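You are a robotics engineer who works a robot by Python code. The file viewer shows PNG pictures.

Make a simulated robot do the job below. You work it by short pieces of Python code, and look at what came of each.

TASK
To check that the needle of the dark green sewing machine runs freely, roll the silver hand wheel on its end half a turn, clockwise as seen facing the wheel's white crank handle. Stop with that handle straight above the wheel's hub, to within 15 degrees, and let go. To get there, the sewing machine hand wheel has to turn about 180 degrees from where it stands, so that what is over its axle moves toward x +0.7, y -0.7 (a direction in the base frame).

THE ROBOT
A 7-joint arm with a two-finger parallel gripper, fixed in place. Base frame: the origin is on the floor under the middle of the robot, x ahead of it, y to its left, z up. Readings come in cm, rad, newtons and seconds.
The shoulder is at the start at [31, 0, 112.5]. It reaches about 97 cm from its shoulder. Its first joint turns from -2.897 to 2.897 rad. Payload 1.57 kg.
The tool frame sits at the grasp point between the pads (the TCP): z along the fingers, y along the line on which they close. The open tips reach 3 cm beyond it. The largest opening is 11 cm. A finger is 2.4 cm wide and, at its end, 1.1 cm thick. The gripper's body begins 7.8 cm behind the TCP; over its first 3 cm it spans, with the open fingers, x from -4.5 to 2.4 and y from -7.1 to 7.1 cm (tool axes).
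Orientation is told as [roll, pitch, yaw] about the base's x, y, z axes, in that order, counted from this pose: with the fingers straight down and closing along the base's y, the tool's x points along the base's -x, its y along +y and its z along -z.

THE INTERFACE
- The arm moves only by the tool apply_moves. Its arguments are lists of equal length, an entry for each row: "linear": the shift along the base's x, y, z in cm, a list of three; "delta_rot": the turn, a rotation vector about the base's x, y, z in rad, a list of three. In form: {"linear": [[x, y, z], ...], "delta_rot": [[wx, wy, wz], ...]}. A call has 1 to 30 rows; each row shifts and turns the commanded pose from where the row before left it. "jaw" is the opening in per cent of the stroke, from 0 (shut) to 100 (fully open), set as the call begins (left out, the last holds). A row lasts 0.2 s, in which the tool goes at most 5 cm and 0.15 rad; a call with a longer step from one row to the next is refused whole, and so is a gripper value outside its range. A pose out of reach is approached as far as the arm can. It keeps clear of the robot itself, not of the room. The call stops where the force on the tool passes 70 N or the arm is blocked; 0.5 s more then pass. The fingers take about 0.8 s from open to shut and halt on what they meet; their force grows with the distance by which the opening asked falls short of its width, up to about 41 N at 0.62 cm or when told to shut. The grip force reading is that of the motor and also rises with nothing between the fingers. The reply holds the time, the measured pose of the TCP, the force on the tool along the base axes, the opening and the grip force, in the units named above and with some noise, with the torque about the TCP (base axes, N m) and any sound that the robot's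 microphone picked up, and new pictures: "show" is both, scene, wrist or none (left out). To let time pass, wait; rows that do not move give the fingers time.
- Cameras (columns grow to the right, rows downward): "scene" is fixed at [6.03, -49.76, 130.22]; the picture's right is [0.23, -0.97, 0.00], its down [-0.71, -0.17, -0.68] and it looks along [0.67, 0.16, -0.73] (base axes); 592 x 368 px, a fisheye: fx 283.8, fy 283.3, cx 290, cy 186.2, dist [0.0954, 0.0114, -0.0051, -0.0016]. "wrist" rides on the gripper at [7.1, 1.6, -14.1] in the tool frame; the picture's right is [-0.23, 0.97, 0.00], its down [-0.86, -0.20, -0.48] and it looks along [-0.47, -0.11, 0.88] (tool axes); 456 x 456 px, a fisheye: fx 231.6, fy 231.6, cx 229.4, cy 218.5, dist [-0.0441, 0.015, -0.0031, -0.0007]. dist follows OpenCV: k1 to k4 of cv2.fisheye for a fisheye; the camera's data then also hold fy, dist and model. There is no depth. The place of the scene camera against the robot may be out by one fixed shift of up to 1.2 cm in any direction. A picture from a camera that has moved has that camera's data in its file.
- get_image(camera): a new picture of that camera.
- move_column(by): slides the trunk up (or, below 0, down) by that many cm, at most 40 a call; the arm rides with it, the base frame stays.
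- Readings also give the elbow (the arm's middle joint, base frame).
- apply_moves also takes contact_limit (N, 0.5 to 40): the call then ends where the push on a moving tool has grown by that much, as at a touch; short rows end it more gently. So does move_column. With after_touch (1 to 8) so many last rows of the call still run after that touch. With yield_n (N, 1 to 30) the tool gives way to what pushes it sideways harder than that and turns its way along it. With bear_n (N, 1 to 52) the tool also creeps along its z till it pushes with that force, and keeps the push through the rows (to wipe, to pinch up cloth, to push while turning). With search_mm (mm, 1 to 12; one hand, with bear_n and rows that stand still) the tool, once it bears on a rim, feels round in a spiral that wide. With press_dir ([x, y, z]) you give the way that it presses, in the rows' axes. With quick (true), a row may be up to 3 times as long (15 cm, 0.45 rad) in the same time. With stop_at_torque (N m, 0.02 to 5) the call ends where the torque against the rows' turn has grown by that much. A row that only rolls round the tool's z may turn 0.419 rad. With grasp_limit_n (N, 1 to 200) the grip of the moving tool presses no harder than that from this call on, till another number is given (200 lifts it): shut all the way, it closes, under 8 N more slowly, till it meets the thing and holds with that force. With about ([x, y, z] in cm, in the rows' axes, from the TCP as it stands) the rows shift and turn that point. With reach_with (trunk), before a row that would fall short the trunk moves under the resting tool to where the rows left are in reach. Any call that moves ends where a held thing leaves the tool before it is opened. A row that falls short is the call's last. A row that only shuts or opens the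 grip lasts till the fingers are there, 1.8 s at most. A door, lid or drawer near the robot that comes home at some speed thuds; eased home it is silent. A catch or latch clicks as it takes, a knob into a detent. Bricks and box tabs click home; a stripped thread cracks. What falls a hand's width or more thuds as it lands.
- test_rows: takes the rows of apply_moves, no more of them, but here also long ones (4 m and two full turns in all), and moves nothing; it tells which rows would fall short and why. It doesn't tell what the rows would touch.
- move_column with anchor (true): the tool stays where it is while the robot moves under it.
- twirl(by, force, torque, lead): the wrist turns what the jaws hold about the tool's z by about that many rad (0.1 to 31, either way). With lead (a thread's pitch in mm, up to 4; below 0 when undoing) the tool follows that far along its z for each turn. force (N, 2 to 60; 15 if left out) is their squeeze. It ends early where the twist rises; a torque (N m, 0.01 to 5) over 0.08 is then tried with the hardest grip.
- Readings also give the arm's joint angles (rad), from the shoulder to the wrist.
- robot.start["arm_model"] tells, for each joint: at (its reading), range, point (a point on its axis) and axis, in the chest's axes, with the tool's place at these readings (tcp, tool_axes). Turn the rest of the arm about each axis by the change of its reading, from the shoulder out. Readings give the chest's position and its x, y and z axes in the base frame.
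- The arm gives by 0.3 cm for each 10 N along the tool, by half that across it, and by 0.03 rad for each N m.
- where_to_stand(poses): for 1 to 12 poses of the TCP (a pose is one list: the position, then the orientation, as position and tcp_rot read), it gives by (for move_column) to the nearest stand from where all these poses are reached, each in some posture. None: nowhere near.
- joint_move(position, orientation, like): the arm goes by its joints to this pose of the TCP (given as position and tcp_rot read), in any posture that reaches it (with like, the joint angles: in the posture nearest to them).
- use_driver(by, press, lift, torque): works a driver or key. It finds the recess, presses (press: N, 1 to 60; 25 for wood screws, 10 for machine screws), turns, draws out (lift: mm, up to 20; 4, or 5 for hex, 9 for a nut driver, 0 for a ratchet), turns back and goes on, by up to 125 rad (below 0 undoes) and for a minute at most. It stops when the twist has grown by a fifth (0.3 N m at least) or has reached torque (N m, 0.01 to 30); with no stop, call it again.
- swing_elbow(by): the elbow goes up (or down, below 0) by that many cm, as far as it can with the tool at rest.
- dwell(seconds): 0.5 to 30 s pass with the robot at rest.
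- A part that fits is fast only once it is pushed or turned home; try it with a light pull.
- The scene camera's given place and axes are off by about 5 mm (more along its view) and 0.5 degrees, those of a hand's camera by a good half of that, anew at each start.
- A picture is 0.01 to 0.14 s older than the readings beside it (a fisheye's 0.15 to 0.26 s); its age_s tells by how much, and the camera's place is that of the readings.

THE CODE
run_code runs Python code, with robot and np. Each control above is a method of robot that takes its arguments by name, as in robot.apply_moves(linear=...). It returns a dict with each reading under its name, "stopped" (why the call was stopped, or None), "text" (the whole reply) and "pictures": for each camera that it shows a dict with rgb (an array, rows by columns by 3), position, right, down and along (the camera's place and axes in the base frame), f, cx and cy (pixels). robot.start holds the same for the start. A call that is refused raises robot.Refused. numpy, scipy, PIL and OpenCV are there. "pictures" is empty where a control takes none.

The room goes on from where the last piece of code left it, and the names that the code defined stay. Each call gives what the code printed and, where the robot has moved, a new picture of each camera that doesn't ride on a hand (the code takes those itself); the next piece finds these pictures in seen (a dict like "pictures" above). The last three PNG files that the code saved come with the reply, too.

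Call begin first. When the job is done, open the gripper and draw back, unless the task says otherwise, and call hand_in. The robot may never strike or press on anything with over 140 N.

Request:
begin()

```text
The code runs in /workdir/runs/start0.
time: 0.0
position: [55.3, -17.32, 98.32]
tcp_rot: [-0.001, -0.001, 0.0]
contact_force: [1.3, -0.3, 0.5]
wrist_torque: [0.01, 0.02, 0.02]
width: 10.98
grip_force: 0.2
joint angles: [-1.496, -1.461, 2.007, 2.461, 1.848, -1.929, 0.841]
elbow: [31.61, -38.6, 110.0]
trunk travel left (down, up): [-30.0, 31.0]
chest position: [30.98, -0.08, 112.41]
chest axes: [[1.0, -0.0002, -0.0004], [0.0002, 1.0, 0.0006], [0.0004, -0.0006, 1.0]]
at 0 s; pictures: scene
```

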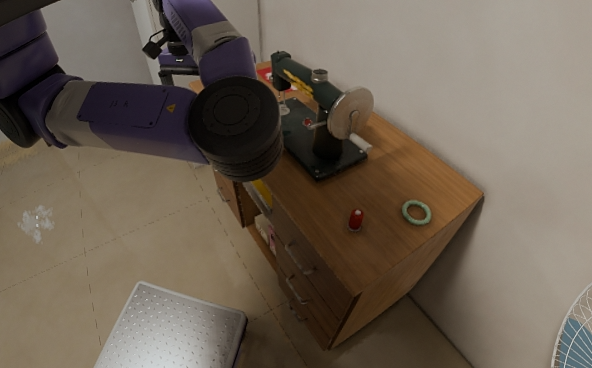

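```python
from PIL import Image
import cv2
print({k:v for k,v in robot.start.items() if k not in('pictures',)})
for k,p in robot.start['pictures'].items():
    print(k,{a:b for a,b in p.items() if a!='rgb'})
w=robot.get_image(camera='wrist')
print(w.keys())
pw=w['pictures']['wrist']
print({a:b for a,b in pw.items() if a!='rgb'})
Image.fromarray(pw['rgb']).resize((912,912),Image.LANCZOS).save('w0.png')
s=robot.get_image(camera='scene')['pictures']['scene']
Image.fromarray(s['rgb'][30:230,230:450]).resize((1100,1000),Image.LANCZOS).save('s0.png')
```

```text
{'stopped': None, 'text': 'time: 0.0\nposition: [55.3, -17.32, 98.32]\ntcp_rot: [-0.001, -0.001, 0.0]\ncontact_force: [1.3, -0.3, 0.5]\nwrist_torque: [0.01, 0.02, 0.02]\nwidth: 10.98\ngrip_force: 0.2\njoint angles: [-1.496, -1.461, 2.007, 2.461, 1.848, -1.929, 0.841]\nelbow: [31.61, -38.6, 110.0]\ntrunk travel left (down, up): [-30.0, 31.0]\nchest position: [30.98, -0.08, 112.41]\nchest axes: [[1.0, -0.0002, -0.0004], [0.0002, 1.0, 0.0006], [0.0004, -0.0006, 1.0]]', 'time': 0.0, 'position': [55.3, -17.32, 98.32], 'tcp_rot': [-0.001, -0.001, 0.0], 'contact_force': [1.3, -0.3, 0.5], 'wrist_torque': [0.01, 0.02, 0.02], 'width': 10.98, 'grip_force': 0.2, 'joint angles': [-1.496, -1.461, 2.007, 2.461, 1.848, -1.929, 0.841], 'elbow': [31.61, -38.6, 110.0], 'trunk travel left (down, up)': [-30.0, 31.0], 'chest position': [30.98, -0.08, 112.41], 'chest axes': [[1.0, -0.0002, -0.0004], [0.0002, 1.0, 0.0006], [0.0004, -0.0006, 1.0]], 'arm_model': {'at': [-1.49505, -1.45997, 2.00678, 2.46126, 1.8483, -1.92841, 0.84073], 'range': [[-2.86234, 2.86234], [-1.46608, 2.16421], [-2.56563, 2.56563], [0.03491, 2.56563], [-2.86234, 2.86234], [-2.00713, 2.00713], [-3.00197, 3.00197]], 'point': [[-0.05, 0.07, 10.09], [-0.04, 0.07, 0.09], [-0.9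, -11.28, -1.17], [0.51, -38.19, -2.51], [9.76, -33.34, 2.26], [24.13, -17.28, 10.3], [24.13, -17.28, 3.3]], 'axis': [[0.0004, -0.0006, -1.0], [0.9971, -0.0757, 0.0004], [-0.0752, -0.9911, -0.11], [-0.4291, -0.0674, 0.9008], [0.6247, 0.6981, 0.3498], [0.745, -0.6671, 0.0007], [0.0005, -0.0006, -1.0]], 'slides': [False, False, False, False, False, False, False], 'tcp': [24.14, -17.29, -14.0], 'tool_axes': [[-1.0, 0.0002, -0.0005], [0.0002, 1.0, -0.0006], [0.0005, -0.0006, -1.0]]}}
scene {'position': array([  6.03, -49.76, 130.22]), 'right': array([ 0.2275, -0.9738,  0.    ]), 'down': array([-0.7106, -0.166 , -0.6837]), 'along': array([ 0.6658,  0.1555, -0.7297]), 'f': 283.8, 'cx': 290.0, 'cy': 186.2, 'fy': 283.3, 'dist': array([ 0.0954,  0.0114, -0.0051, -0.0016]), 'model': 'fisheye', 'age_s': 0.233}
wrist {'position': array([ 48.26, -15.73, 112.31]), 'right': array([0.227 , 0.9739, 0.0014]), 'down': array([ 0.8556, -0.2001,  0.4774]), 'along': array([ 0.4652, -0.1072, -0.8787]), 'f': 231.6, 'cx': 229.4, 'cy': 218.5, 'fy': 231.6, 'dist': array([-0.0441,  0.015 , -0.0031, -0.0007]), 'model': 'fisheye', 'age_s': 0.21}
dict_keys(['stopped', 'text', 'taken', 'pictures'])
{'position': array([ 48.26, -15.73, 112.31]), 'right': array([0.227 , 0.9739, 0.0014]), 'down': array([ 0.8556, -0.2001,  0.4774]), 'along': array([ 0.4652, -0.1072, -0.8787]), 'f': 231.6, 'cx': 229.4, 'cy': 218.5, 'fy': 231.6, 'dist': array([-0.0441,  0.015 , -0.0031, -0.0007]), 'model': 'fisheye', 'age_s': 0.21}
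at 0 s; pictures: w0.png, s0.png
```

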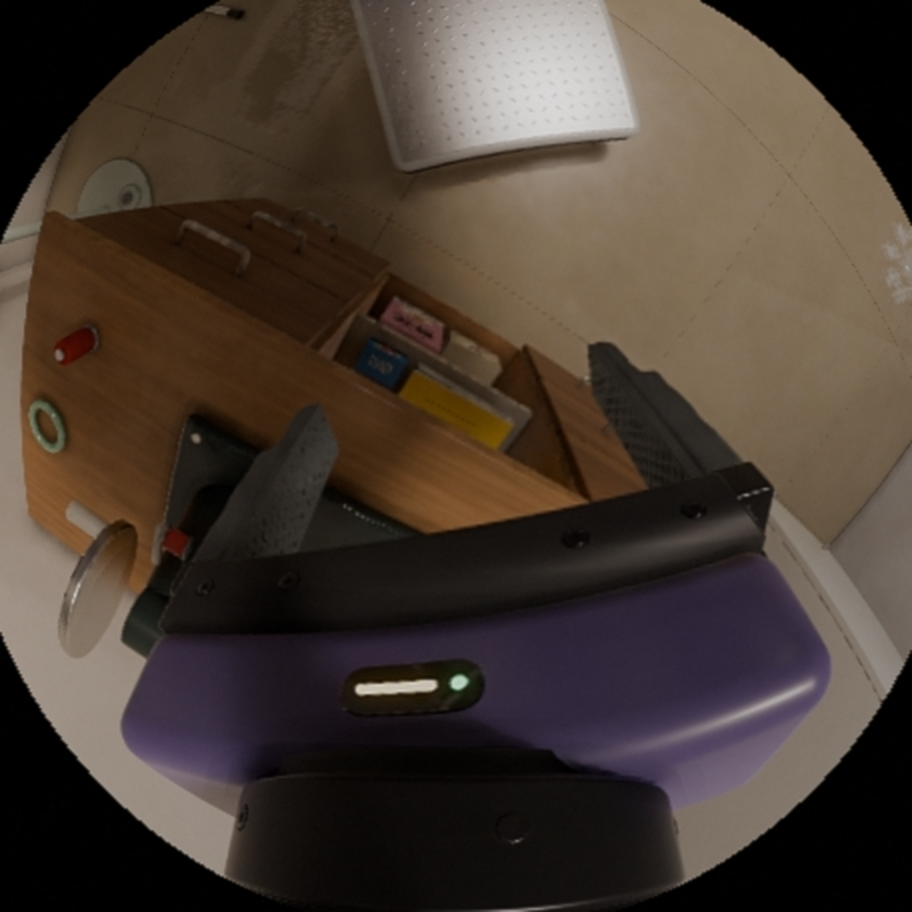

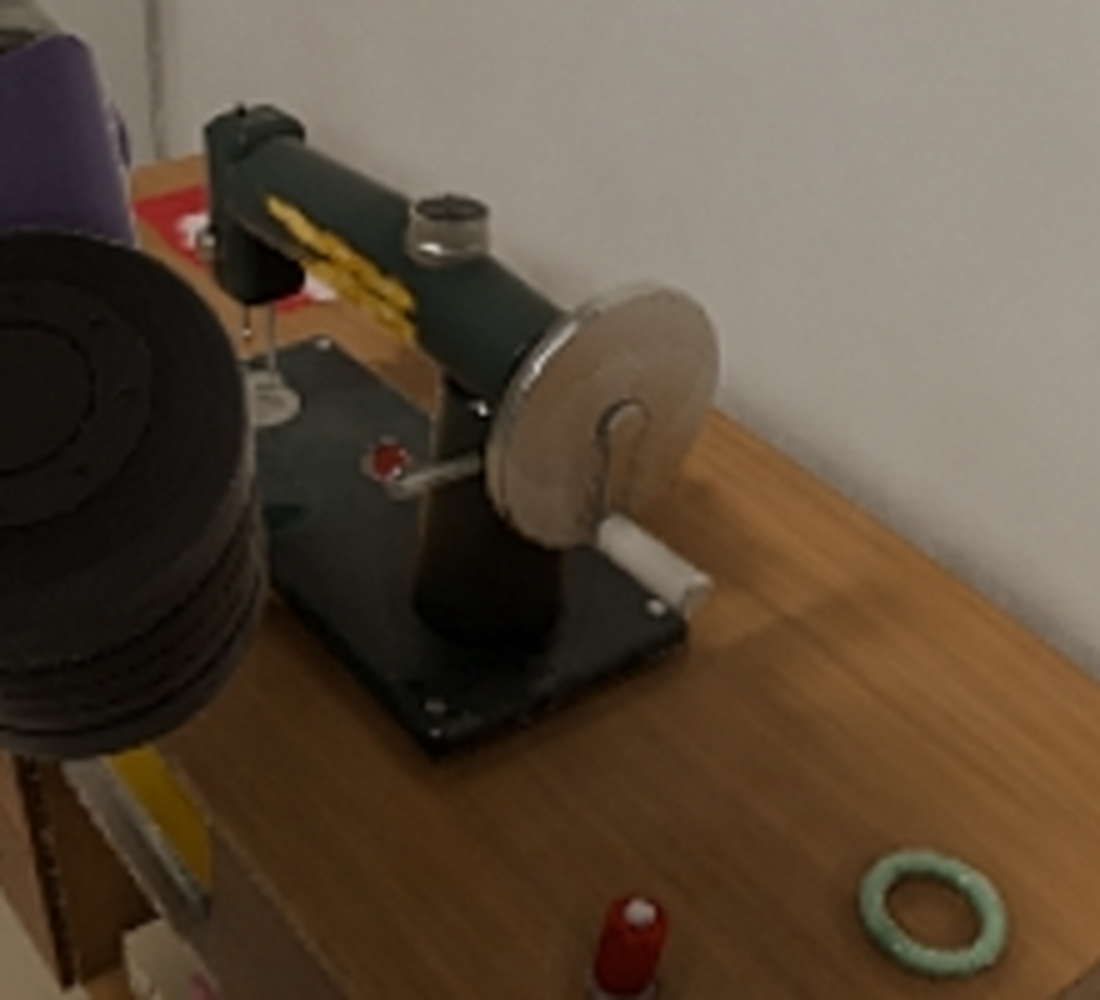

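```python
from scipy.spatial.transform import Rotation as Rot
np.set_printoptions(precision=3,suppress=True)
def KD(p):
    return np.array([[p['f'],0,p['cx']],[0,p.get('fy',p['f']),p['cy']],[0,0,1.]]),np.array(p['dist'],float)
def RC(p):
    R=np.array([p['right'],p['down'],p['along']],float)
    u,_,vt=np.linalg.svd(R); return u@vt
def ray(p,uv):
    K,D=KD(p)
    x=(uv[0]-K[0,2])/K[0,0]; y=(uv[1]-K[1,2])/K[1,1]
    td=np.hypot(x,y); t=td
    for i in range(30):
        t=td/(1+D[0]*t**2+D[1]*t**4+D[2]*t**6+D[3]*t**8)
    v=np.array([np.sin(t)*x/max(td,1e-9),np.sin(t)*y/max(td,1e-9),np.cos(t)])
    return np.array(p['position'],float),RC(p).T@v
def proj(p,X):
    K,D=KD(p)
    X=np.atleast_2d(X); v=(X-np.array(p['position']))@RC(p).T
    r=np.hypot(v[:,0],v[:,1]); t=np.arctan2(r,v[:,2])
    td=t*(1+D[0]*t**2+D[1]*t**4+D[2]*t**6+D[3]*t**8)
    return np.c_[K[0,0]*td*v[:,0]/r+K[0,2],K[1,1]*td*v[:,1]/r+K[1,2]]
def tri(obs):
    A=np.zeros((3,3));b=np.zeros(3);rs=[ray(p,uv) for p,uv in obs]
    for o,d in rs:
        M=np.eye(3)-np.outer(d,d);A+=M;b+=M@o
    X=np.linalg.solve(A,b)
    return X,[round(float(np.linalg.norm(np.cross(X-o,d))),2) for o,d in rs]
def onz(p,uv,z):
    o,d=ray(p,uv);return o+d*(z-o[2])/d[2]
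s0=s;w0=pw
S=lambda u,v:(230+(u+.5)/5-.5,30+(v+.5)/5-.5)
W=lambda u,v:((u+.5)/2-.5,(v+.5)/2-.5)
for n,a,b in [('handle tip',S(697,592),W(70,511)),('handle root',S(610,532),W(108,532)),('spool top',S(641,911),W(60,354)),('ring',S(932,912),W(47,426)),('screw',S(433,706),W(196,438)),('wheel',S(610,415),W(98,590)),('desk corner',(360,293),W(50,213))]:
    print(n,*tri([(s0,a),(w0,b)]))
```

```text
handle tip [ 60.32  -56.217  88.456] [0.11, 0.11]
handle root [ 63.201 -51.704  88.829] [0.29, 0.29]
spool top [ 46.962 -55.741  80.713] [0.03, 0.03]
ring [ 53.892 -71.161  76.049] [0.08, 0.08]
screw [ 60.497 -44.222  78.354] [0.09, 0.09]
wheel [ 65.377 -50.859  94.138] [0.22, 0.22]
desk corner [ 30.74  -58.691  73.809] [0.34, 0.34]
at 0 s; pictures: none, as the robot has not moved
```

```python
for n,uv in [('FR',(360,293)),('BR',(484,195)),('back edge',S(720,410)),('front edge',S(200,800)),('back edge2',S(1100,683))]:
    print(n,onz(s0,uv,75))
for n,uv in [('base FR',S(437,745)),('base BR',S(688,622)),('base BL',S(325,337))]:
    print(n,onz(s0,uv,78))
R0=np.diag([-1.,1,-1])
def Rof(r): return Rot.from_euler('xyz',r['tcp_rot']).as_matrix()@R0
def rpy(R): return Rot.from_matrix(R@R0.T).as_euler('xyz')
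cur=robot.start
def rows(p0,R0_,wps,step=3.,rstep=0.1):
    L=[];D=[]
    for p,R in wps:
        d=np.array(p,float)-p0; w=Rot.from_matrix(R@R0_.T).as_rotvec()
        n=int(max(1,np.ceil(np.linalg.norm(d)/step),np.ceil(np.linalg.norm(w)/rstep)))
        L+=[(d/n).tolist()]*n;D+=[(w/n).tolist()]*n
        p0=np.array(p,float);R0_=R
    return L,D
def brief(r):
    print({k:r.get(k) for k in('time','position','tcp_rot','contact_force','wrist_torque','width','grip_force','joint angles','elbow','stopped')})
def go(wps,step=3.,rstep=0.1,**kw):
    global cur
    L,D=rows(np.array(cur['position']),Rof(cur),wps,step,rstep)
    for i in range(0,len(L),30):
        cur=robot.apply_moves(linear=L[i:i+30],delta_rot=D[i:i+30],**kw)
        if cur['stopped']: break
    print(cur['text']); return cur
def test(wps):
    L,D=rows(np.array(cur['position']),Rof(cur),wps,8,0.25)
    r=robot.test_rows(linear=L,delta_rot=D); print(len(L),r['text']); return r
up=np.array([0,0,1.])
a=np.array([-0.66,-0.75,0]);a/=np.linalg.norm(a)
rr=np.cross(a,up)   # toward robot side
print(a,rr)
def Rtool(beta,phi):
    be,ph=np.radians([beta,phi]); e=np.cos(ph)*rr+np.sin(ph)*up
    z=-(np.cos(be)*a+np.sin(be)*e); x=np.sin(be)*a-np.cos(be)*e
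    return np.c_[x,np.cross(z,x),z]
hub=np.array([64.5,-51,94.5])
for be,ph in [(45,45),(45,0),(45,20),(30,20),(30,45),(50,90)]:
    R=Rtool(be,ph); P=hub+a*3-R[:,2]*12
    print(be,ph,P,rpy(R))
    test([([48,-22,108],Rof(cur)),([48,-50,110],Rtool(75,60)),(P,R)])
```

```text
FR [ 30.495 -58.733  75.   ]
BR [ 65.817 -93.68   75.   ]
back edge [100.621 -59.627  75.   ]
front edge [ 53.987 -33.027  75.   ]
back edge2 [ 76.015 -84.376  75.   ]
base FR [ 57.902 -44.832  78.   ]
base BR [ 71.183 -57.443  78.   ]
base BL [ 98.19 -29.98  78.  ]
[-0.661 -0.751  0.   ] [-0.751  0.661  0.   ]
45 45 [ 52.408 -55.658 100.5  ] [-0.955 -0.524  1.465]
10 would fall short: row 1, 2, 3, 4 (row 1: joint 2, 6 at its end (1 is at the shoulder); short by 1.7 cm and 0.0 rad; another posture of the arm reaches the last pose; with reach_with the robot looks for a place from which the rows are in reach)
45 0 [ 50.542 -54.017  94.5  ] [-1.571  0.     1.635]
12 would fall short: row 1, 2, 3, 4 (row 1: joint 2, 6 at its end (1 is at the shoulder); short by 1.7 cm and 0.0 rad; another posture of the arm reaches the last pose; with reach_with the robot looks for a place from which the rows are in reach)
45 20 [ 50.927 -54.355  97.402] [-1.319 -0.244  1.603]
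11 would fall short: row 1, 2, 3, 4 (row 1: joint 2, 6 at its end (1 is at the shoulder); short by 1.7 cm and 0.0 rad; another posture of the arm reaches the last pose; with reach_with the robot looks for a place from which the rows are in reach)
30 20 [ 51.42  -57.329  96.552] [-1.391 -0.301  1.869]
12 would fall short: row 1, 2, 3, 4 (row 1: joint 2, 6 at its end (1 is at the shoulder); short by 1.7 cm and 0.0 rad; another posture of the arm reaches the last pose; with reach_with the robot looks for a place from which the rows are in reach)
30 45 [ 52.468 -58.251  98.743] [-1.107 -0.659  1.735]
11 would fall short: row 1, 2, 3, 4 (row 1: joint 2, 6 at its end (1 is at the shoulder); short by 1.7 cm and 0.0 rad; another posture of the arm reaches the last pose; with reach_with the robot looks for a place from which the rows are in reach)
50 90 [ 57.422 -59.043 103.693] [-0.    -0.698  0.849]
10 would fall short: row 1, 2, 3, 4, 10 (row 1: joint 2, 6 at its end (1 is at the shoulder); short by 1.7 cm and 0.0 rad; the last pose is in reach with the trunk moved by 10.0 cm; with reach_with the robot looks for a place from which the rows are in reach)
at 0 s; pictures: scene
```

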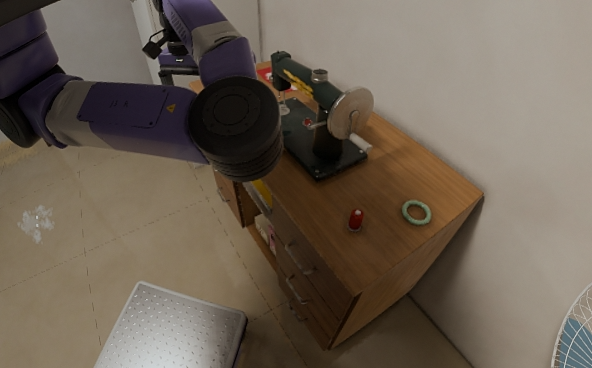

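```python
cur=robot.move_column(by=12); print(cur['text'])
for be,ph in [(45,45),(45,20),(30,20)]:
    R=Rtool(be,ph); P=hub+a*3-R[:,2]*12
    print(be,ph,P,rpy(R))
    test([([52,-30,110],Rof(cur)),([48,-50,108],Rtool(75,60)),(P,R)])
```

```text
time: 2.0
position: [55.18, -17.38, 110.21]
tcp_rot: [0.001, -0.001, 0.0]
contact_force: [0.3, -0.1, -0.5]
wrist_torque: [0.02, -0.01, 0.02]
width: 10.98
grip_force: 0.1
joint angles: [-1.496, -1.463, 2.009, 2.461, 1.854, -1.927, 0.841]
elbow: [31.7, -38.19, 121.66]
trunk travel left (down, up): [-42.0, 19.0]
chest position: [30.99, -0.06, 124.08]
chest axes: [[1.0, 0.0, -0.0004], [0.0, 1.0, 0.0006], [0.0004, -0.0006, 1.0]]
45 45 [ 52.408 -55.658 100.5  ] [-0.955 -0.524  1.465]
10 every row is in reach
45 20 [ 50.927 -54.355  97.402] [-1.319 -0.244  1.603]
11 every row is in reach
30 20 [ 51.42  -57.329  96.552] [-1.391 -0.301  1.869]
12 every row is in reach
at 2 s; pictures: scene
```

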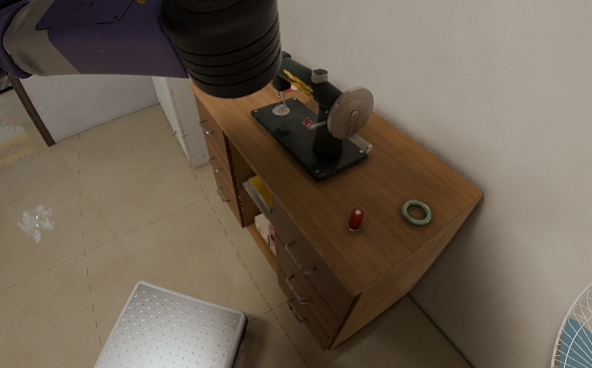

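```python
s1=seen['scene']
go([([52,-30,110],Rof(cur)),([48,-50,108],Rtool(75,60))])
def snap(name,cam='wrist',k=2):
    p=robot.get_image(camera=cam)['pictures'][cam]
    h,w_=p['rgb'].shape[:2]
    Image.fromarray(p['rgb']).resize((w_*k,h*k),Image.LANCZOS).save(name+'.png'); return p
robot.dwell(seconds=0.5)
w1=snap('w1')
```

```text
time: 6.1
position: [48.06, -50.1, 108.25]
tcp_rot: [-0.543, -0.226, 0.985]
contact_force: [0.4, -0.7, -0.2]
wrist_torque: [0.02, -0.03, 0.0]
width: 10.98
grip_force: 0.1
joint angles: [-0.911, -1.141, 2.091, 1.934, 1.435, -1.609, -1.375]
elbow: [11.85, -30.17, 110.27]
joints allow a turn about the tool's z of: [4.363, -1.571]
trunk travel left (down, up): [-42.0, 19.0]
chest position: [30.99, -0.07, 124.32]
chest axes: [[1.0, 0.0, -0.0001], [0.0, 1.0, 0.0008], [0.0001, -0.0008, 1.0]]
at 7 s; pictures: scene, w1.png
```

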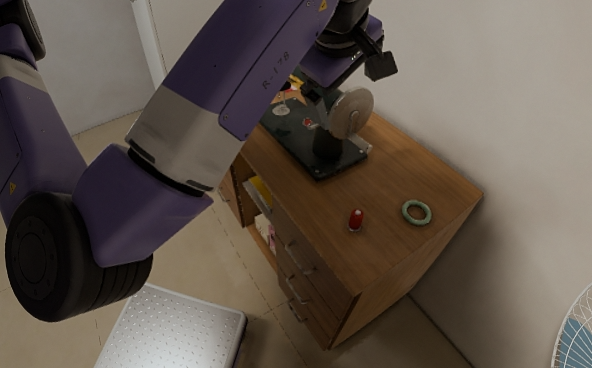

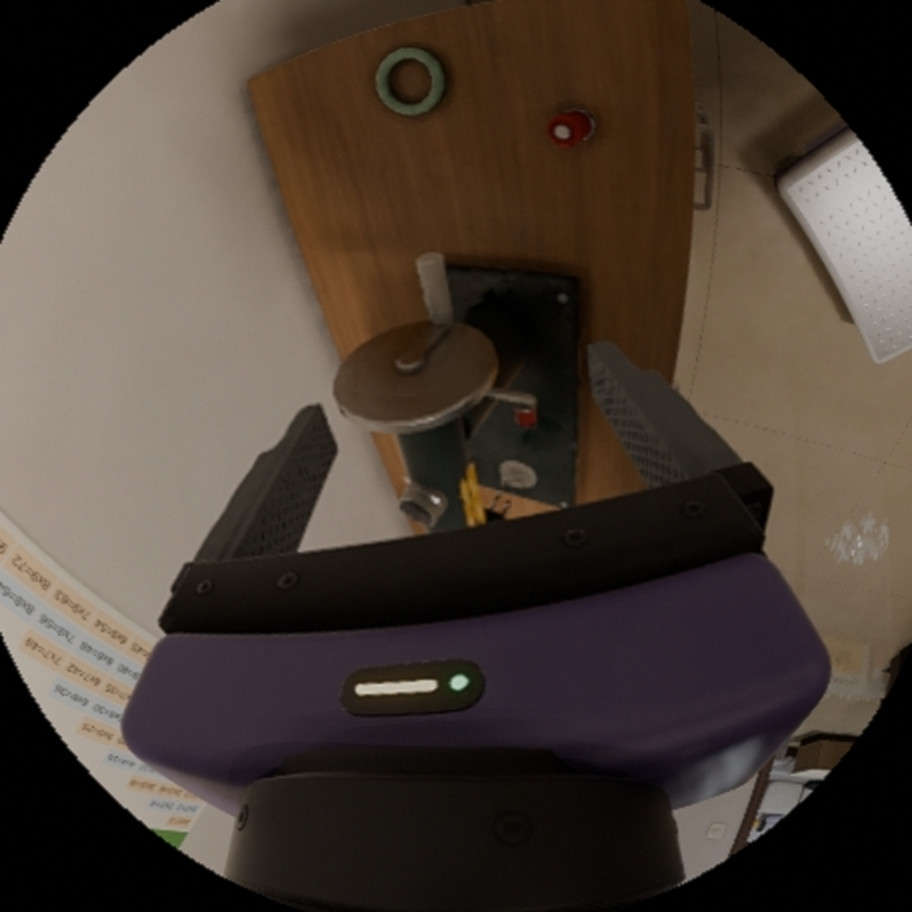

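```python
def crop(p,name,c,half=70,k=7):
    c=np.round(c).astype(int); x0,y0=c[0]-half,c[1]-half
    im=Image.fromarray(p['rgb']).crop((x0,y0,x0+2*half,y0+2*half)).resize((2*half*k,2*half*k),Image.BICUBIC)
    im=Image.fromarray((255*(np.asarray(im)/255.)**0.75).astype(np.uint8)); im.save(name+'.png')
    print(name,'origin',x0,y0,'k',k)
    return lambda u,v:(x0+(u+.5)/k-.5,y0+(v+.5)/k-.5)
R=Rtool(45,45); P=hub+a*3-R[:,2]*12
go([(P,R)]); robot.dwell(seconds=0.5)
w2=snap('w2')
C2=crop(w2,'c2',proj(w2,hub+[0,0,-2]+a*2)[0],half=80,k=6)
C1=crop(w1,'c1',proj(w1,hub+[0,0,-2]+a*2)[0],half=80,k=6)
```

```text
time: 8.4
position: [52.41, -55.44, 100.38]
tcp_rot: [-0.947, -0.526, 1.458]
contact_force: [-1.0, 0.0, -0.4]
wrist_torque: [0.01, 0.03, 0.01]
width: 10.98
grip_force: 0.1
joint angles: [-1.079, -0.963, 2.18, 1.333, 1.773, -1.508, -2.1]
elbow: [18.4, -30.19, 104.59]
joints allow a turn about the tool's z of: [5.411, -0.873]
trunk travel left (down, up): [-42.0, 19.0]
chest position: [30.99, -0.08, 124.32]
chest axes: [[1.0, 0.0, -0.0002], [0.0, 1.0, 0.0009], [0.0002, -0.0009, 1.0]]
c2 origin 159 79 k 6
c1 origin 133 91 k 6
at 9 s; pictures: scene, w2.png, c2.png, c1.png
```

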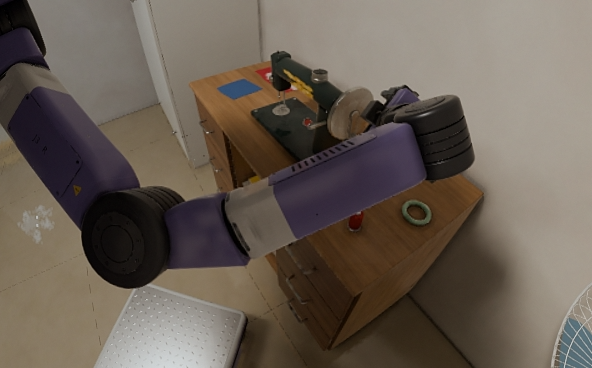

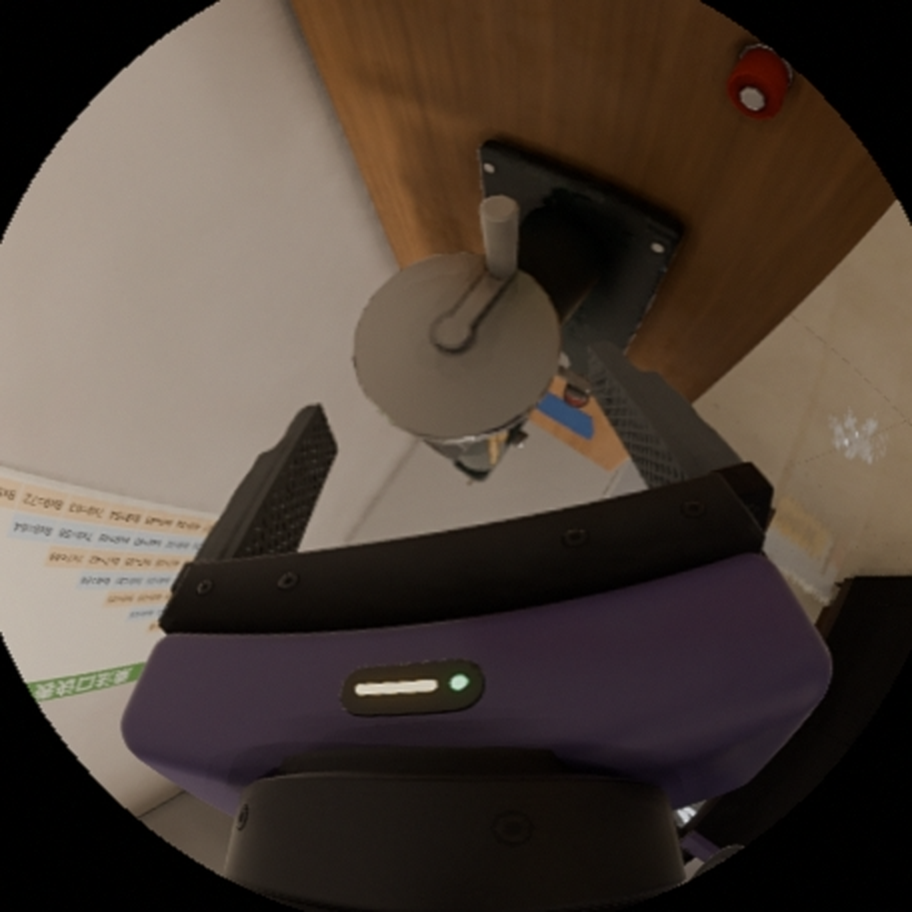

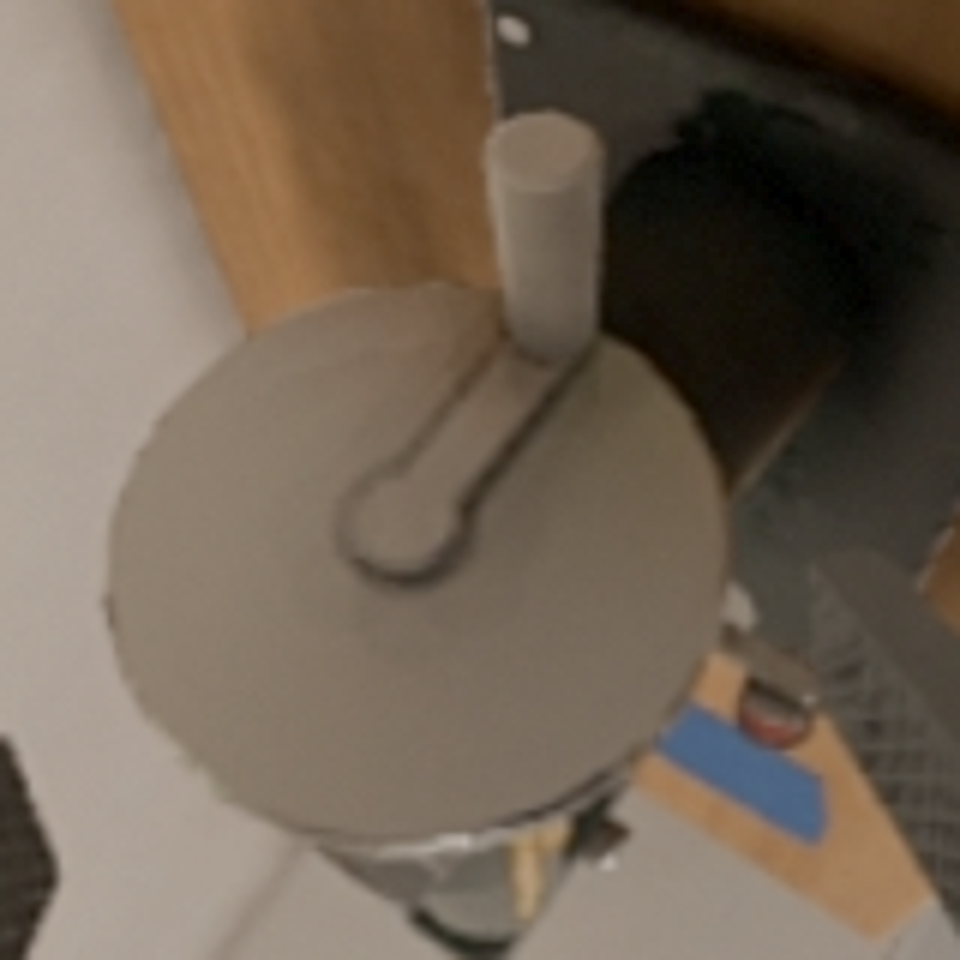

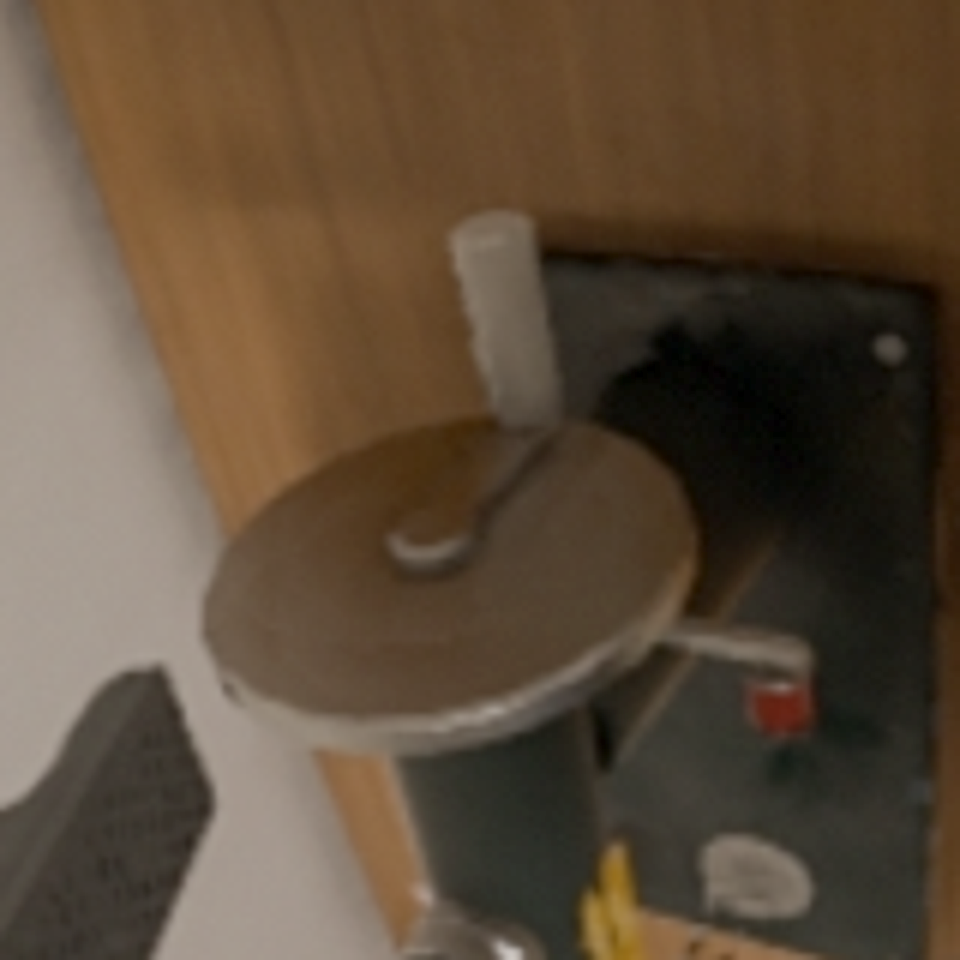

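```python
R=Rtool(70,10); P=hub+a*4-R[:,2]*14-up*1
print(P); test([(P,R)])
go([(P,R)]); robot.dwell(seconds=0.5)
w3=snap('w3')
C3=crop(w3,'c3',proj(w3,hub+[0,0,-2]+a*2)[0],half=80,k=6)
```

```text
[ 48.968 -49.038  95.784]
4 every row is in reach
time: 11.0
position: [48.99, -49.12, 95.95]
tcp_rot: [-1.41, -0.048, 1.195]
contact_force: [-0.4, -0.6, 0.0]
wrist_torque: [-0.04, -0.01, 0.03]
width: 10.98
grip_force: 0.0
joint angles: [-0.572, -0.241, 2.114, 1.923, 1.419, -1.22, -2.515]
elbow: [23.58, -8.82, 87.93]
joints allow a turn about the tool's z of: [5.411, -0.524]
trunk travel left (down, up): [-42.0, 19.0]
chest position: [31.0, -0.13, 124.53]
chest axes: [[1.0, -0.0001, -0.0002], [0.0001, 1.0, 0.0004], [0.0002, -0.0004, 1.0]]
c3 origin 161 91 k 6
at 11 s; pictures: scene, w3.png, c3.png
```

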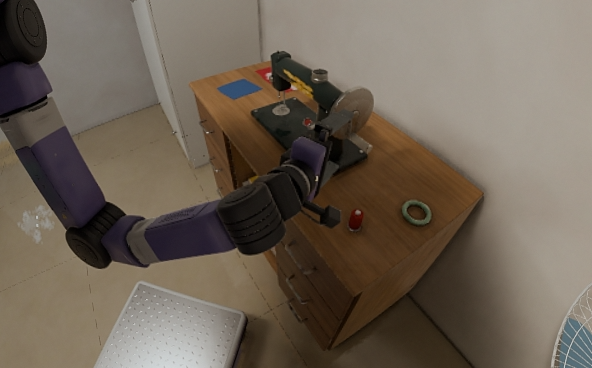

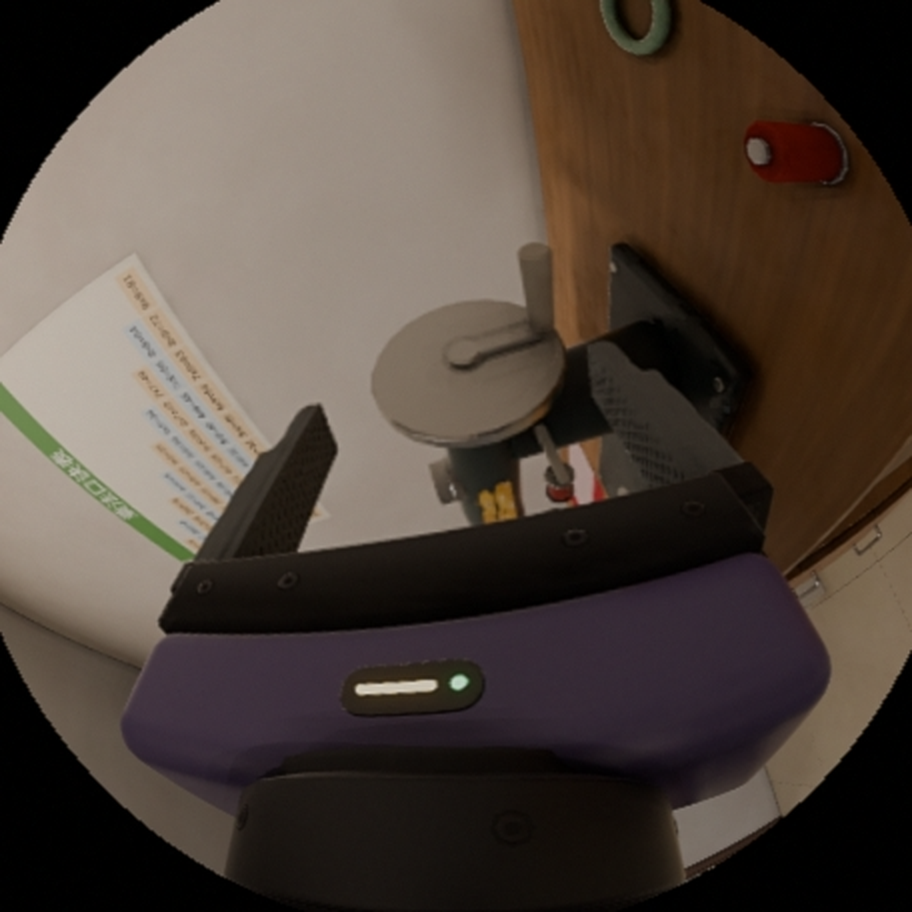

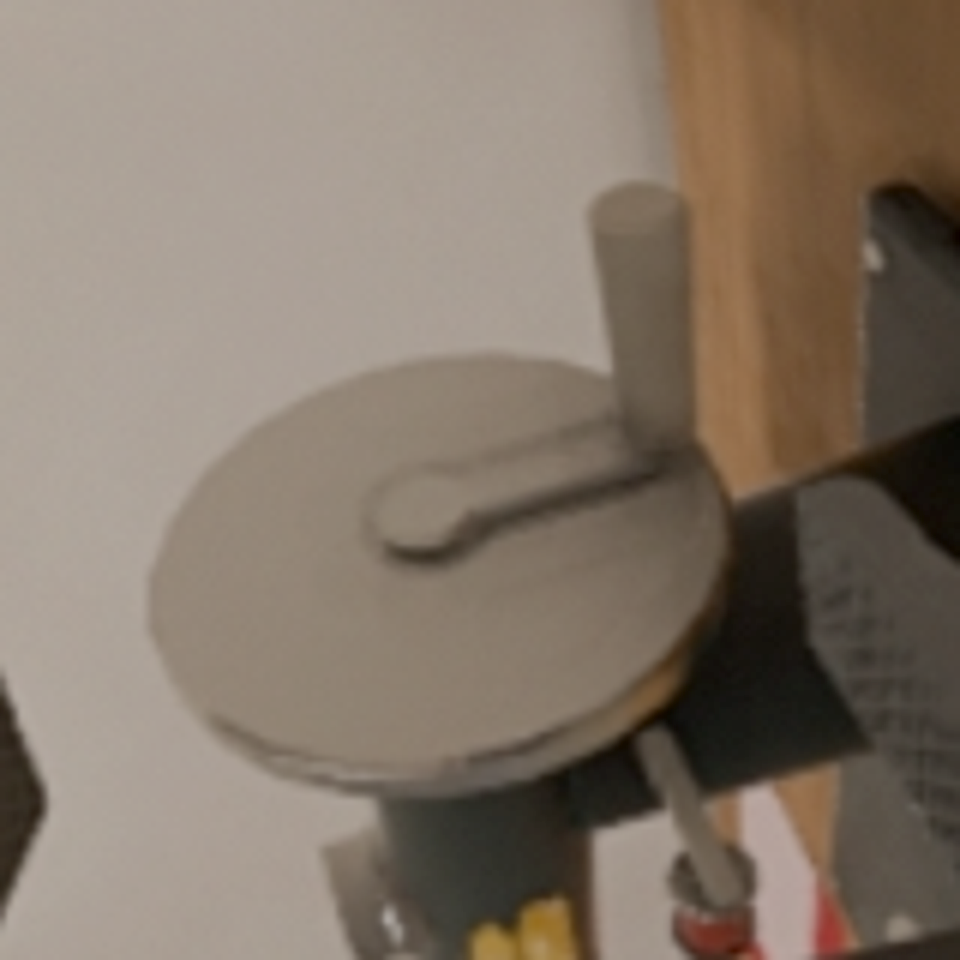

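```python
from scipy.optimize import least_squares
obs={'hub':[(w1,C1(426,535)),(w2,C2(402,520)),(w3,C3(420,510))],
'tip':[(w1,C1(490,230)),(w2,C2(544,151)),(w3,C3(639,207))],
'root':[(w1,C1(530,415)),(w2,C2(552,330)),(w3,C3(660,432))],
'screwF':[(w1,C1(890,349)),(w2,W(657,247)),(w3,W(718,385)),(w0,W(196,438))],
'screwB':[(w2,C2(513,30)),(w3,C3(873,255))],
'spool':[(w1,W(562,131)),(w2,W(751,98)),(w3,W(758,151)),(w0,W(60,354))],
'bobbin':[(w1,C1(780,705)),(w2,C2(778,715)),(w3,C3(712,915))]}
T={}
for k,o in obs.items():
    T[k],e=tri(o); print(k,T[k],e)
rim=[(w1,[C1(*q) for q in [(203,615),(230,545),(320,467),(420,425),(600,425),(670,470),(697,540),(660,615),(560,680),(450,712),(330,712),(240,675)]]),
(w2,[C2(*q) for q in [(108,590),(135,470),(230,350),(350,290),(440,283),(640,355),(710,450),(729,560),(690,690),(580,790),(450,835),(310,828),(200,765),(130,675)]]),
(w3,[C3(*q) for q in [(149,595),(185,495),(270,415),(380,365),(500,354),(600,373),(720,480),(725,570),(660,665),(560,735),(440,768),(310,760),(210,712)]])]
def frame(yaw):
    a=np.array([np.cos(yaw),np.sin(yaw),0]); return a,np.cross(a,up)
def res(x):
    c=x[:3];a,r_=frame(x[3]);Rw,hh,rc,th,a0,a1=x[4:]
    out=[]
    t=np.linspace(0,2*np.pi,1440)
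    circ=c+Rw*(np.outer(np.cos(t),r_)+np.outer(np.sin(t),up))
    for p,pts in rim:
        uv=proj(p,circ); m=uv.mean(0)
        for q in pts:
            d=np.linalg.norm(uv-q,axis=1);i=d.argmin()
            tg=uv[(i+1)%1439]-uv[i-1 if i else -2];tg/=np.linalg.norm(tg)
            out.append(0.6*(tg[0]*(q[1]-uv[i,1])-tg[1]*(q[0]-uv[i,0])))
    e=rc*(np.sin(th)*r_-np.cos(th)*up)
    for k,X in [('hub',c+hh*a),('tip',c+e+a1*a),('root',c+e+a0*a)]:
        for p,q in obs[k]: out+=list((proj(p,X)[0]-q)*(0.5 if k=='root' else 1))
    return np.array(out)
f=least_squares(res,[65.5,-50.5,94.5,np.radians(-132),6.3,1,5.5,0,1,6.5],diff_step=1e-4)
print(f.x,np.degrees(f.x[3]),np.degrees(f.x[7]),np.abs(f.fun).max(),f.fun.std())
d=T['screwF']-T['screwB'];print('base edge',np.degrees(np.arctan2(d[1],d[0])))
for p,e1,e2 in [(w2,C2(487,155),C2(603,155)),(w3,C3(588,212),C3(690,207))]:
    o,d1=ray(p,e1);o,d2=ray(p,e2);print('dia',np.linalg.norm(d1-d2)*np.linalg.norm(T['tip']-o))
for p,pts in [(w1,[(692,30),(693,200),(680,370)]),(w1,[(250,85),(290,220),(335,340)]),(w2,[(292,3),(340,130),(395,255)]),(w2,[(890,205),(700,395)])]:
    q=np.array([onz(p,W(*u),75.3) for u in pts]);d=q[-1]-q[0];print(q[0],np.degrees(np.arctan2(d[1],d[0])))
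```

```text
hub [ 64.918 -52.584  93.733] [0.04, 0.09, 0.12]
tip [ 60.373 -56.961  87.832] [0.07, 0.04, 0.07]
root [ 64.734 -52.626  87.892] [0.07, 0.06, 0.08]
screwF [ 60.965 -45.167  77.425] [0.12, 0.07, 0.15, 0.07]
screwB [ 72.315 -56.519  77.47 ] [0.05, 0.05]
spool [ 46.929 -56.408  80.234] [0.13, 0.03, 0.1, 0.06]
bobbin [ 64.158 -41.549  90.34 ] [0.07, 0.06, 0.07]
[ 65.206 -52.078  93.639  -2.37    6.79    0.643   5.815  -0.025   0.614
   6.841] -135.77707496607152 -1.4382586219344566 1.2657596875761004 0.5139744649570949
base edge 134.99590965889485
dia 2.174029189722673
dia 2.1084680828237445
[ 32.357 -55.725  75.3  ] 45.397108611691316
[ 65.973 -92.823  75.3  ] 44.78441650352529
[ 76.859 -82.864  75.3  ] 45.16846570456107
[ 41.704 -46.971  75.3  ] 44.468015215127956
at 11 s; pictures: none, as the robot has not moved
```

```python
a,rr=frame(np.radians(-135.0)); hub=np.array([64.85,-52.55,93.7]); RC_=5.85
def Hpos(th,ax=3.8):
    t=np.radians(th); return hub+ax*a+RC_*(np.sin(t)*rr-np.cos(t)*up)
print(Hpos(0,6.2),T['tip'],Hpos(0,0),T['root'])
BE=55
R=Rtool(BE,25); pre=Hpos(0)-R[:,2]*7
for name,fphi in [('fixed',lambda t:25),('part',lambda t:25+t/3)]:
    print(name); test([(pre,R),(Hpos(0),R)]+[(Hpos(t),Rtool(BE,fphi(t))) for t in range(15,181,15)])
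test([(pre,R),(Hpos(0),R)]+[(Hpos(t),Rtool(BE,25+t)) for t in range(15,76,15)])
go([(pre,R)],step=2,jaw=50); cur=robot.dwell(seconds=0.5); brief(cur)
w4=snap('w4')
def overlay(p,name,pts,k=3,box=None):
    im=cv2.resize(p['rgb'],None,fx=k,fy=k,interpolation=cv2.INTER_CUBIC)
    im=(255*(im/255.)**0.75).astype(np.uint8)
    for X,c in pts:
        for u in proj(p,X): cv2.circle(im,tuple(np.round((u+.5)*k-.5).astype(int).tolist()),2,c,-1)
    if box: im=im[box[1]*k:box[3]*k,box[0]*k:box[2]*k]
    Image.fromarray(im).save(name+'.png')
def model(th):
    t=np.radians(np.arange(0,360,10))
    return [(hub-0.64*a+6.79*(np.outer(np.cos(t),rr)+np.outer(np.sin(t),up)),(0,255,0)),(hub,(255,0,0)),(np.array([Hpos(th,x) for x in (0,3.8,6.2)]),(0,0,255)),(np.array(cur['position']),(255,255,0))]
overlay(w4,'o4',model(0),k=4,box=(110,70,370,310))
```

```text
[ 60.466 -56.934  87.85 ] [ 60.373 -56.961  87.832] [ 64.85 -52.55  87.85] [ 64.734 -52.626  87.892]
fixed
15 every row is in reach
part
15 every row is in reach
13 every row is in reach
time: 13.1
position: [55.77, -54.46, 90.32]
tcp_rot: [-1.206, -0.259, 1.354]
contact_force: [0.4, 0.2, -0.5]
wrist_torque: [0.0, 0.0, 0.0]
width: 5.46
grip_force: 0.1
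joint angles: [-0.944, -0.59, 2.121, 1.511, 1.56, -1.152, -2.409]
elbow: [19.99, -20.22, 93.98]
joints allow a turn about the tool's z of: [5.411, -0.524]
trunk travel left (down, up): [-42.0, 19.0]
chest position: [31.16, -0.1, 124.33]
chest axes: [[1.0, 0.0, -0.0002], [0.0, 1.0, 0.0008], [0.0002, -0.0008, 1.0]]
{'time': 13.6, 'position': [55.77, -54.42, 90.3], 'tcp_rot': [-1.207, -0.255, 1.349], 'contact_force': [0.4, 0.2, 0.9], 'wrist_torque': [0.01, 0.01, 0.01], 'width': 5.46, 'grip_force': 0.1, 'joint angles': [-0.942, -0.588, 2.119, 1.515, 1.557, -1.152, -2.409], 'elbow': [20.49, -20.45, 93.54], 'stopped': None}
at 14 s; pictures: scene, w4.png, o4.png
```

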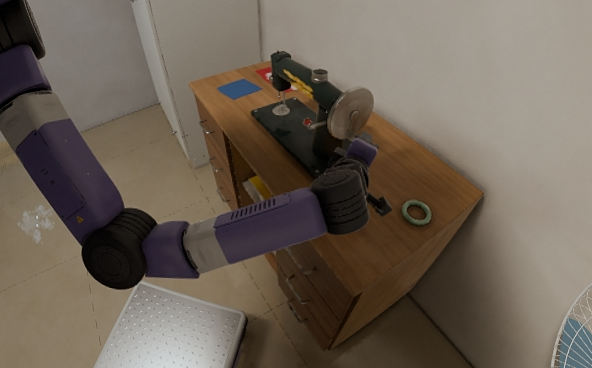

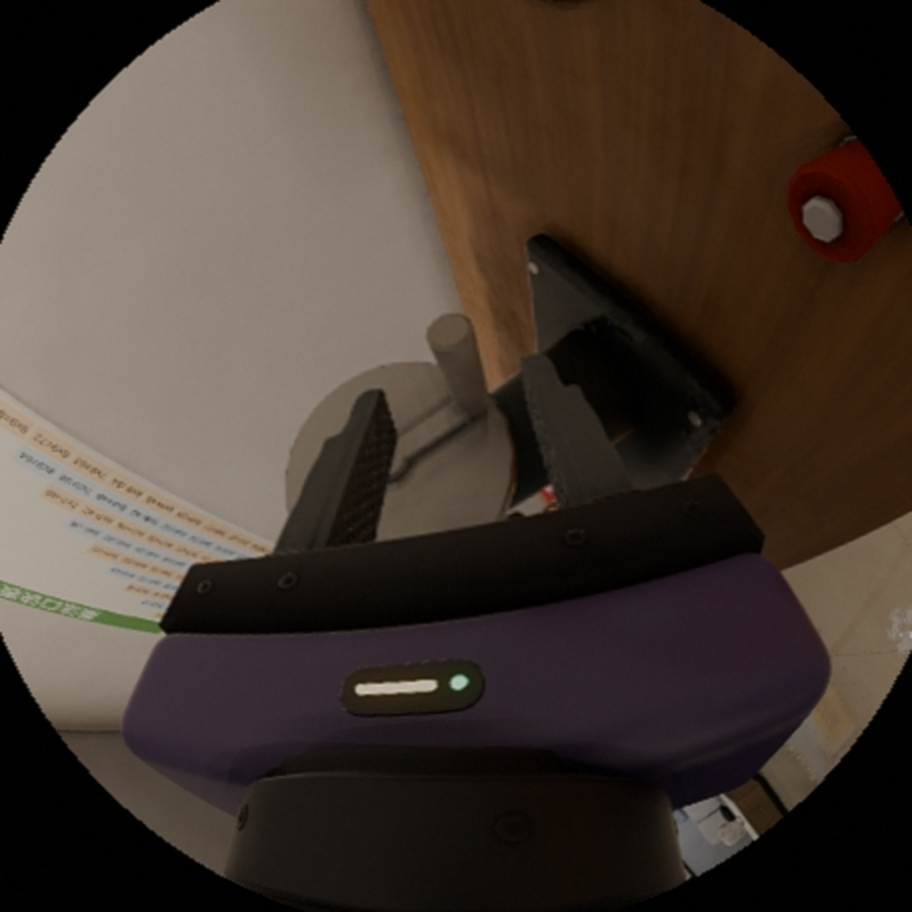

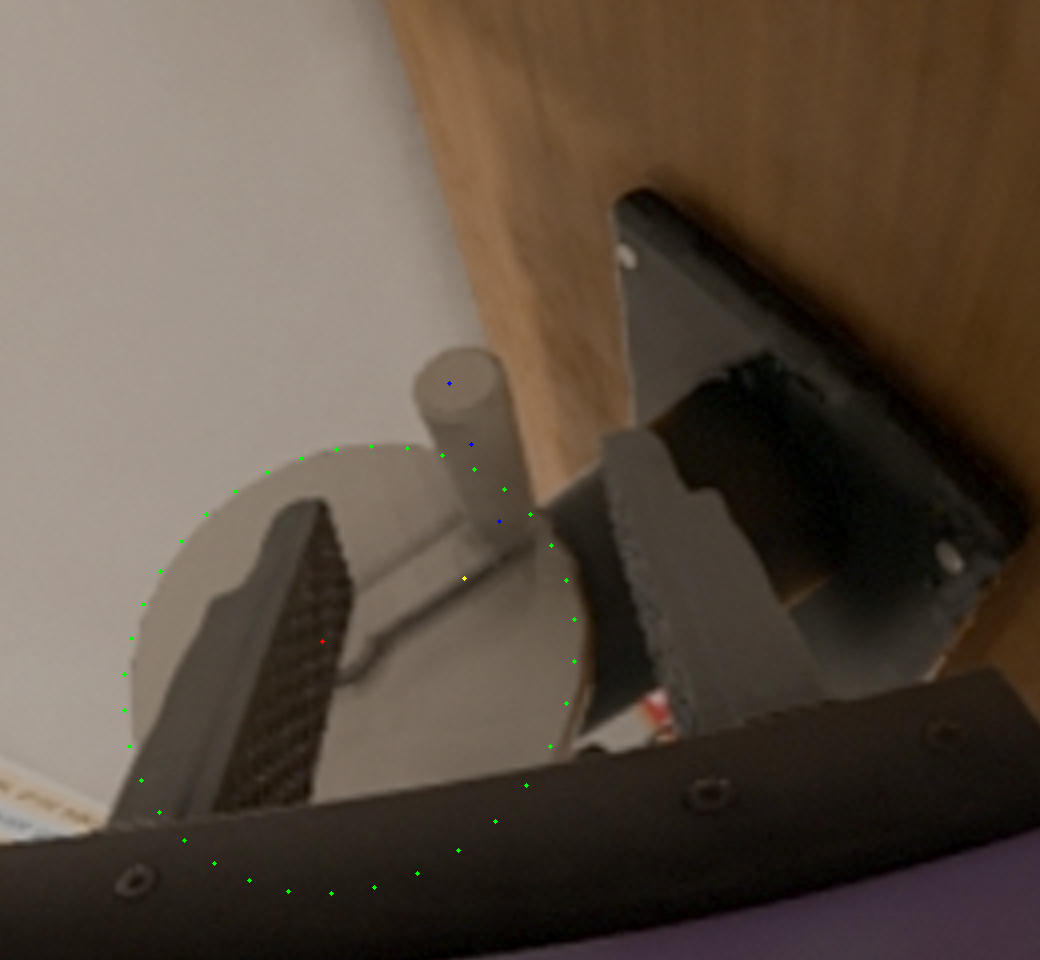

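```python
go([(Hpos(0),R)],step=1,contact_limit=5); cur=robot.dwell(seconds=0.5); brief(cur); print(Hpos(0))
w5=snap('w5'); overlay(w5,'o5',model(0),k=4,box=(110,70,370,310))
```

```text
time: 16.7
position: [61.94, -55.13, 87.83]
tcp_rot: [-1.202, -0.243, 1.349]
contact_force: [-0.8, -0.1, -1.3]
wrist_torque: [0.0, -0.02, 0.0]
width: 5.46
grip_force: 0.0
joint angles: [-1.105, -0.6, 2.133, 1.405, 1.539, -1.026, -2.442]
elbow: [23.26, -22.13, 93.9]
joints allow a turn about the tool's z of: [5.411, -0.524]
trunk travel left (down, up): [-42.0, 19.0]
chest position: [31.17, -0.11, 124.38]
chest axes: [[1.0, 0.0, -0.0003], [0.0, 1.0, 0.0008], [0.0003, -0.0008, 1.0]]
{'time': 17.2, 'position': [61.92, -55.12, 87.83], 'tcp_rot': [-1.202, -0.243, 1.349], 'contact_force': [0.9, -1.0, 0.0], 'wrist_torque': [0.0, -0.01, -0.03], 'width': 5.46, 'grip_force': 0.1, 'joint angles': [-1.103, -0.6, 2.133, 1.407, 1.538, -1.026, -2.442], 'elbow': [23.26, -22.13, 93.9], 'stopped': None}
[ 62.163 -55.237  87.85 ]
at 17 s; pictures: scene, w5.png, o5.png
```

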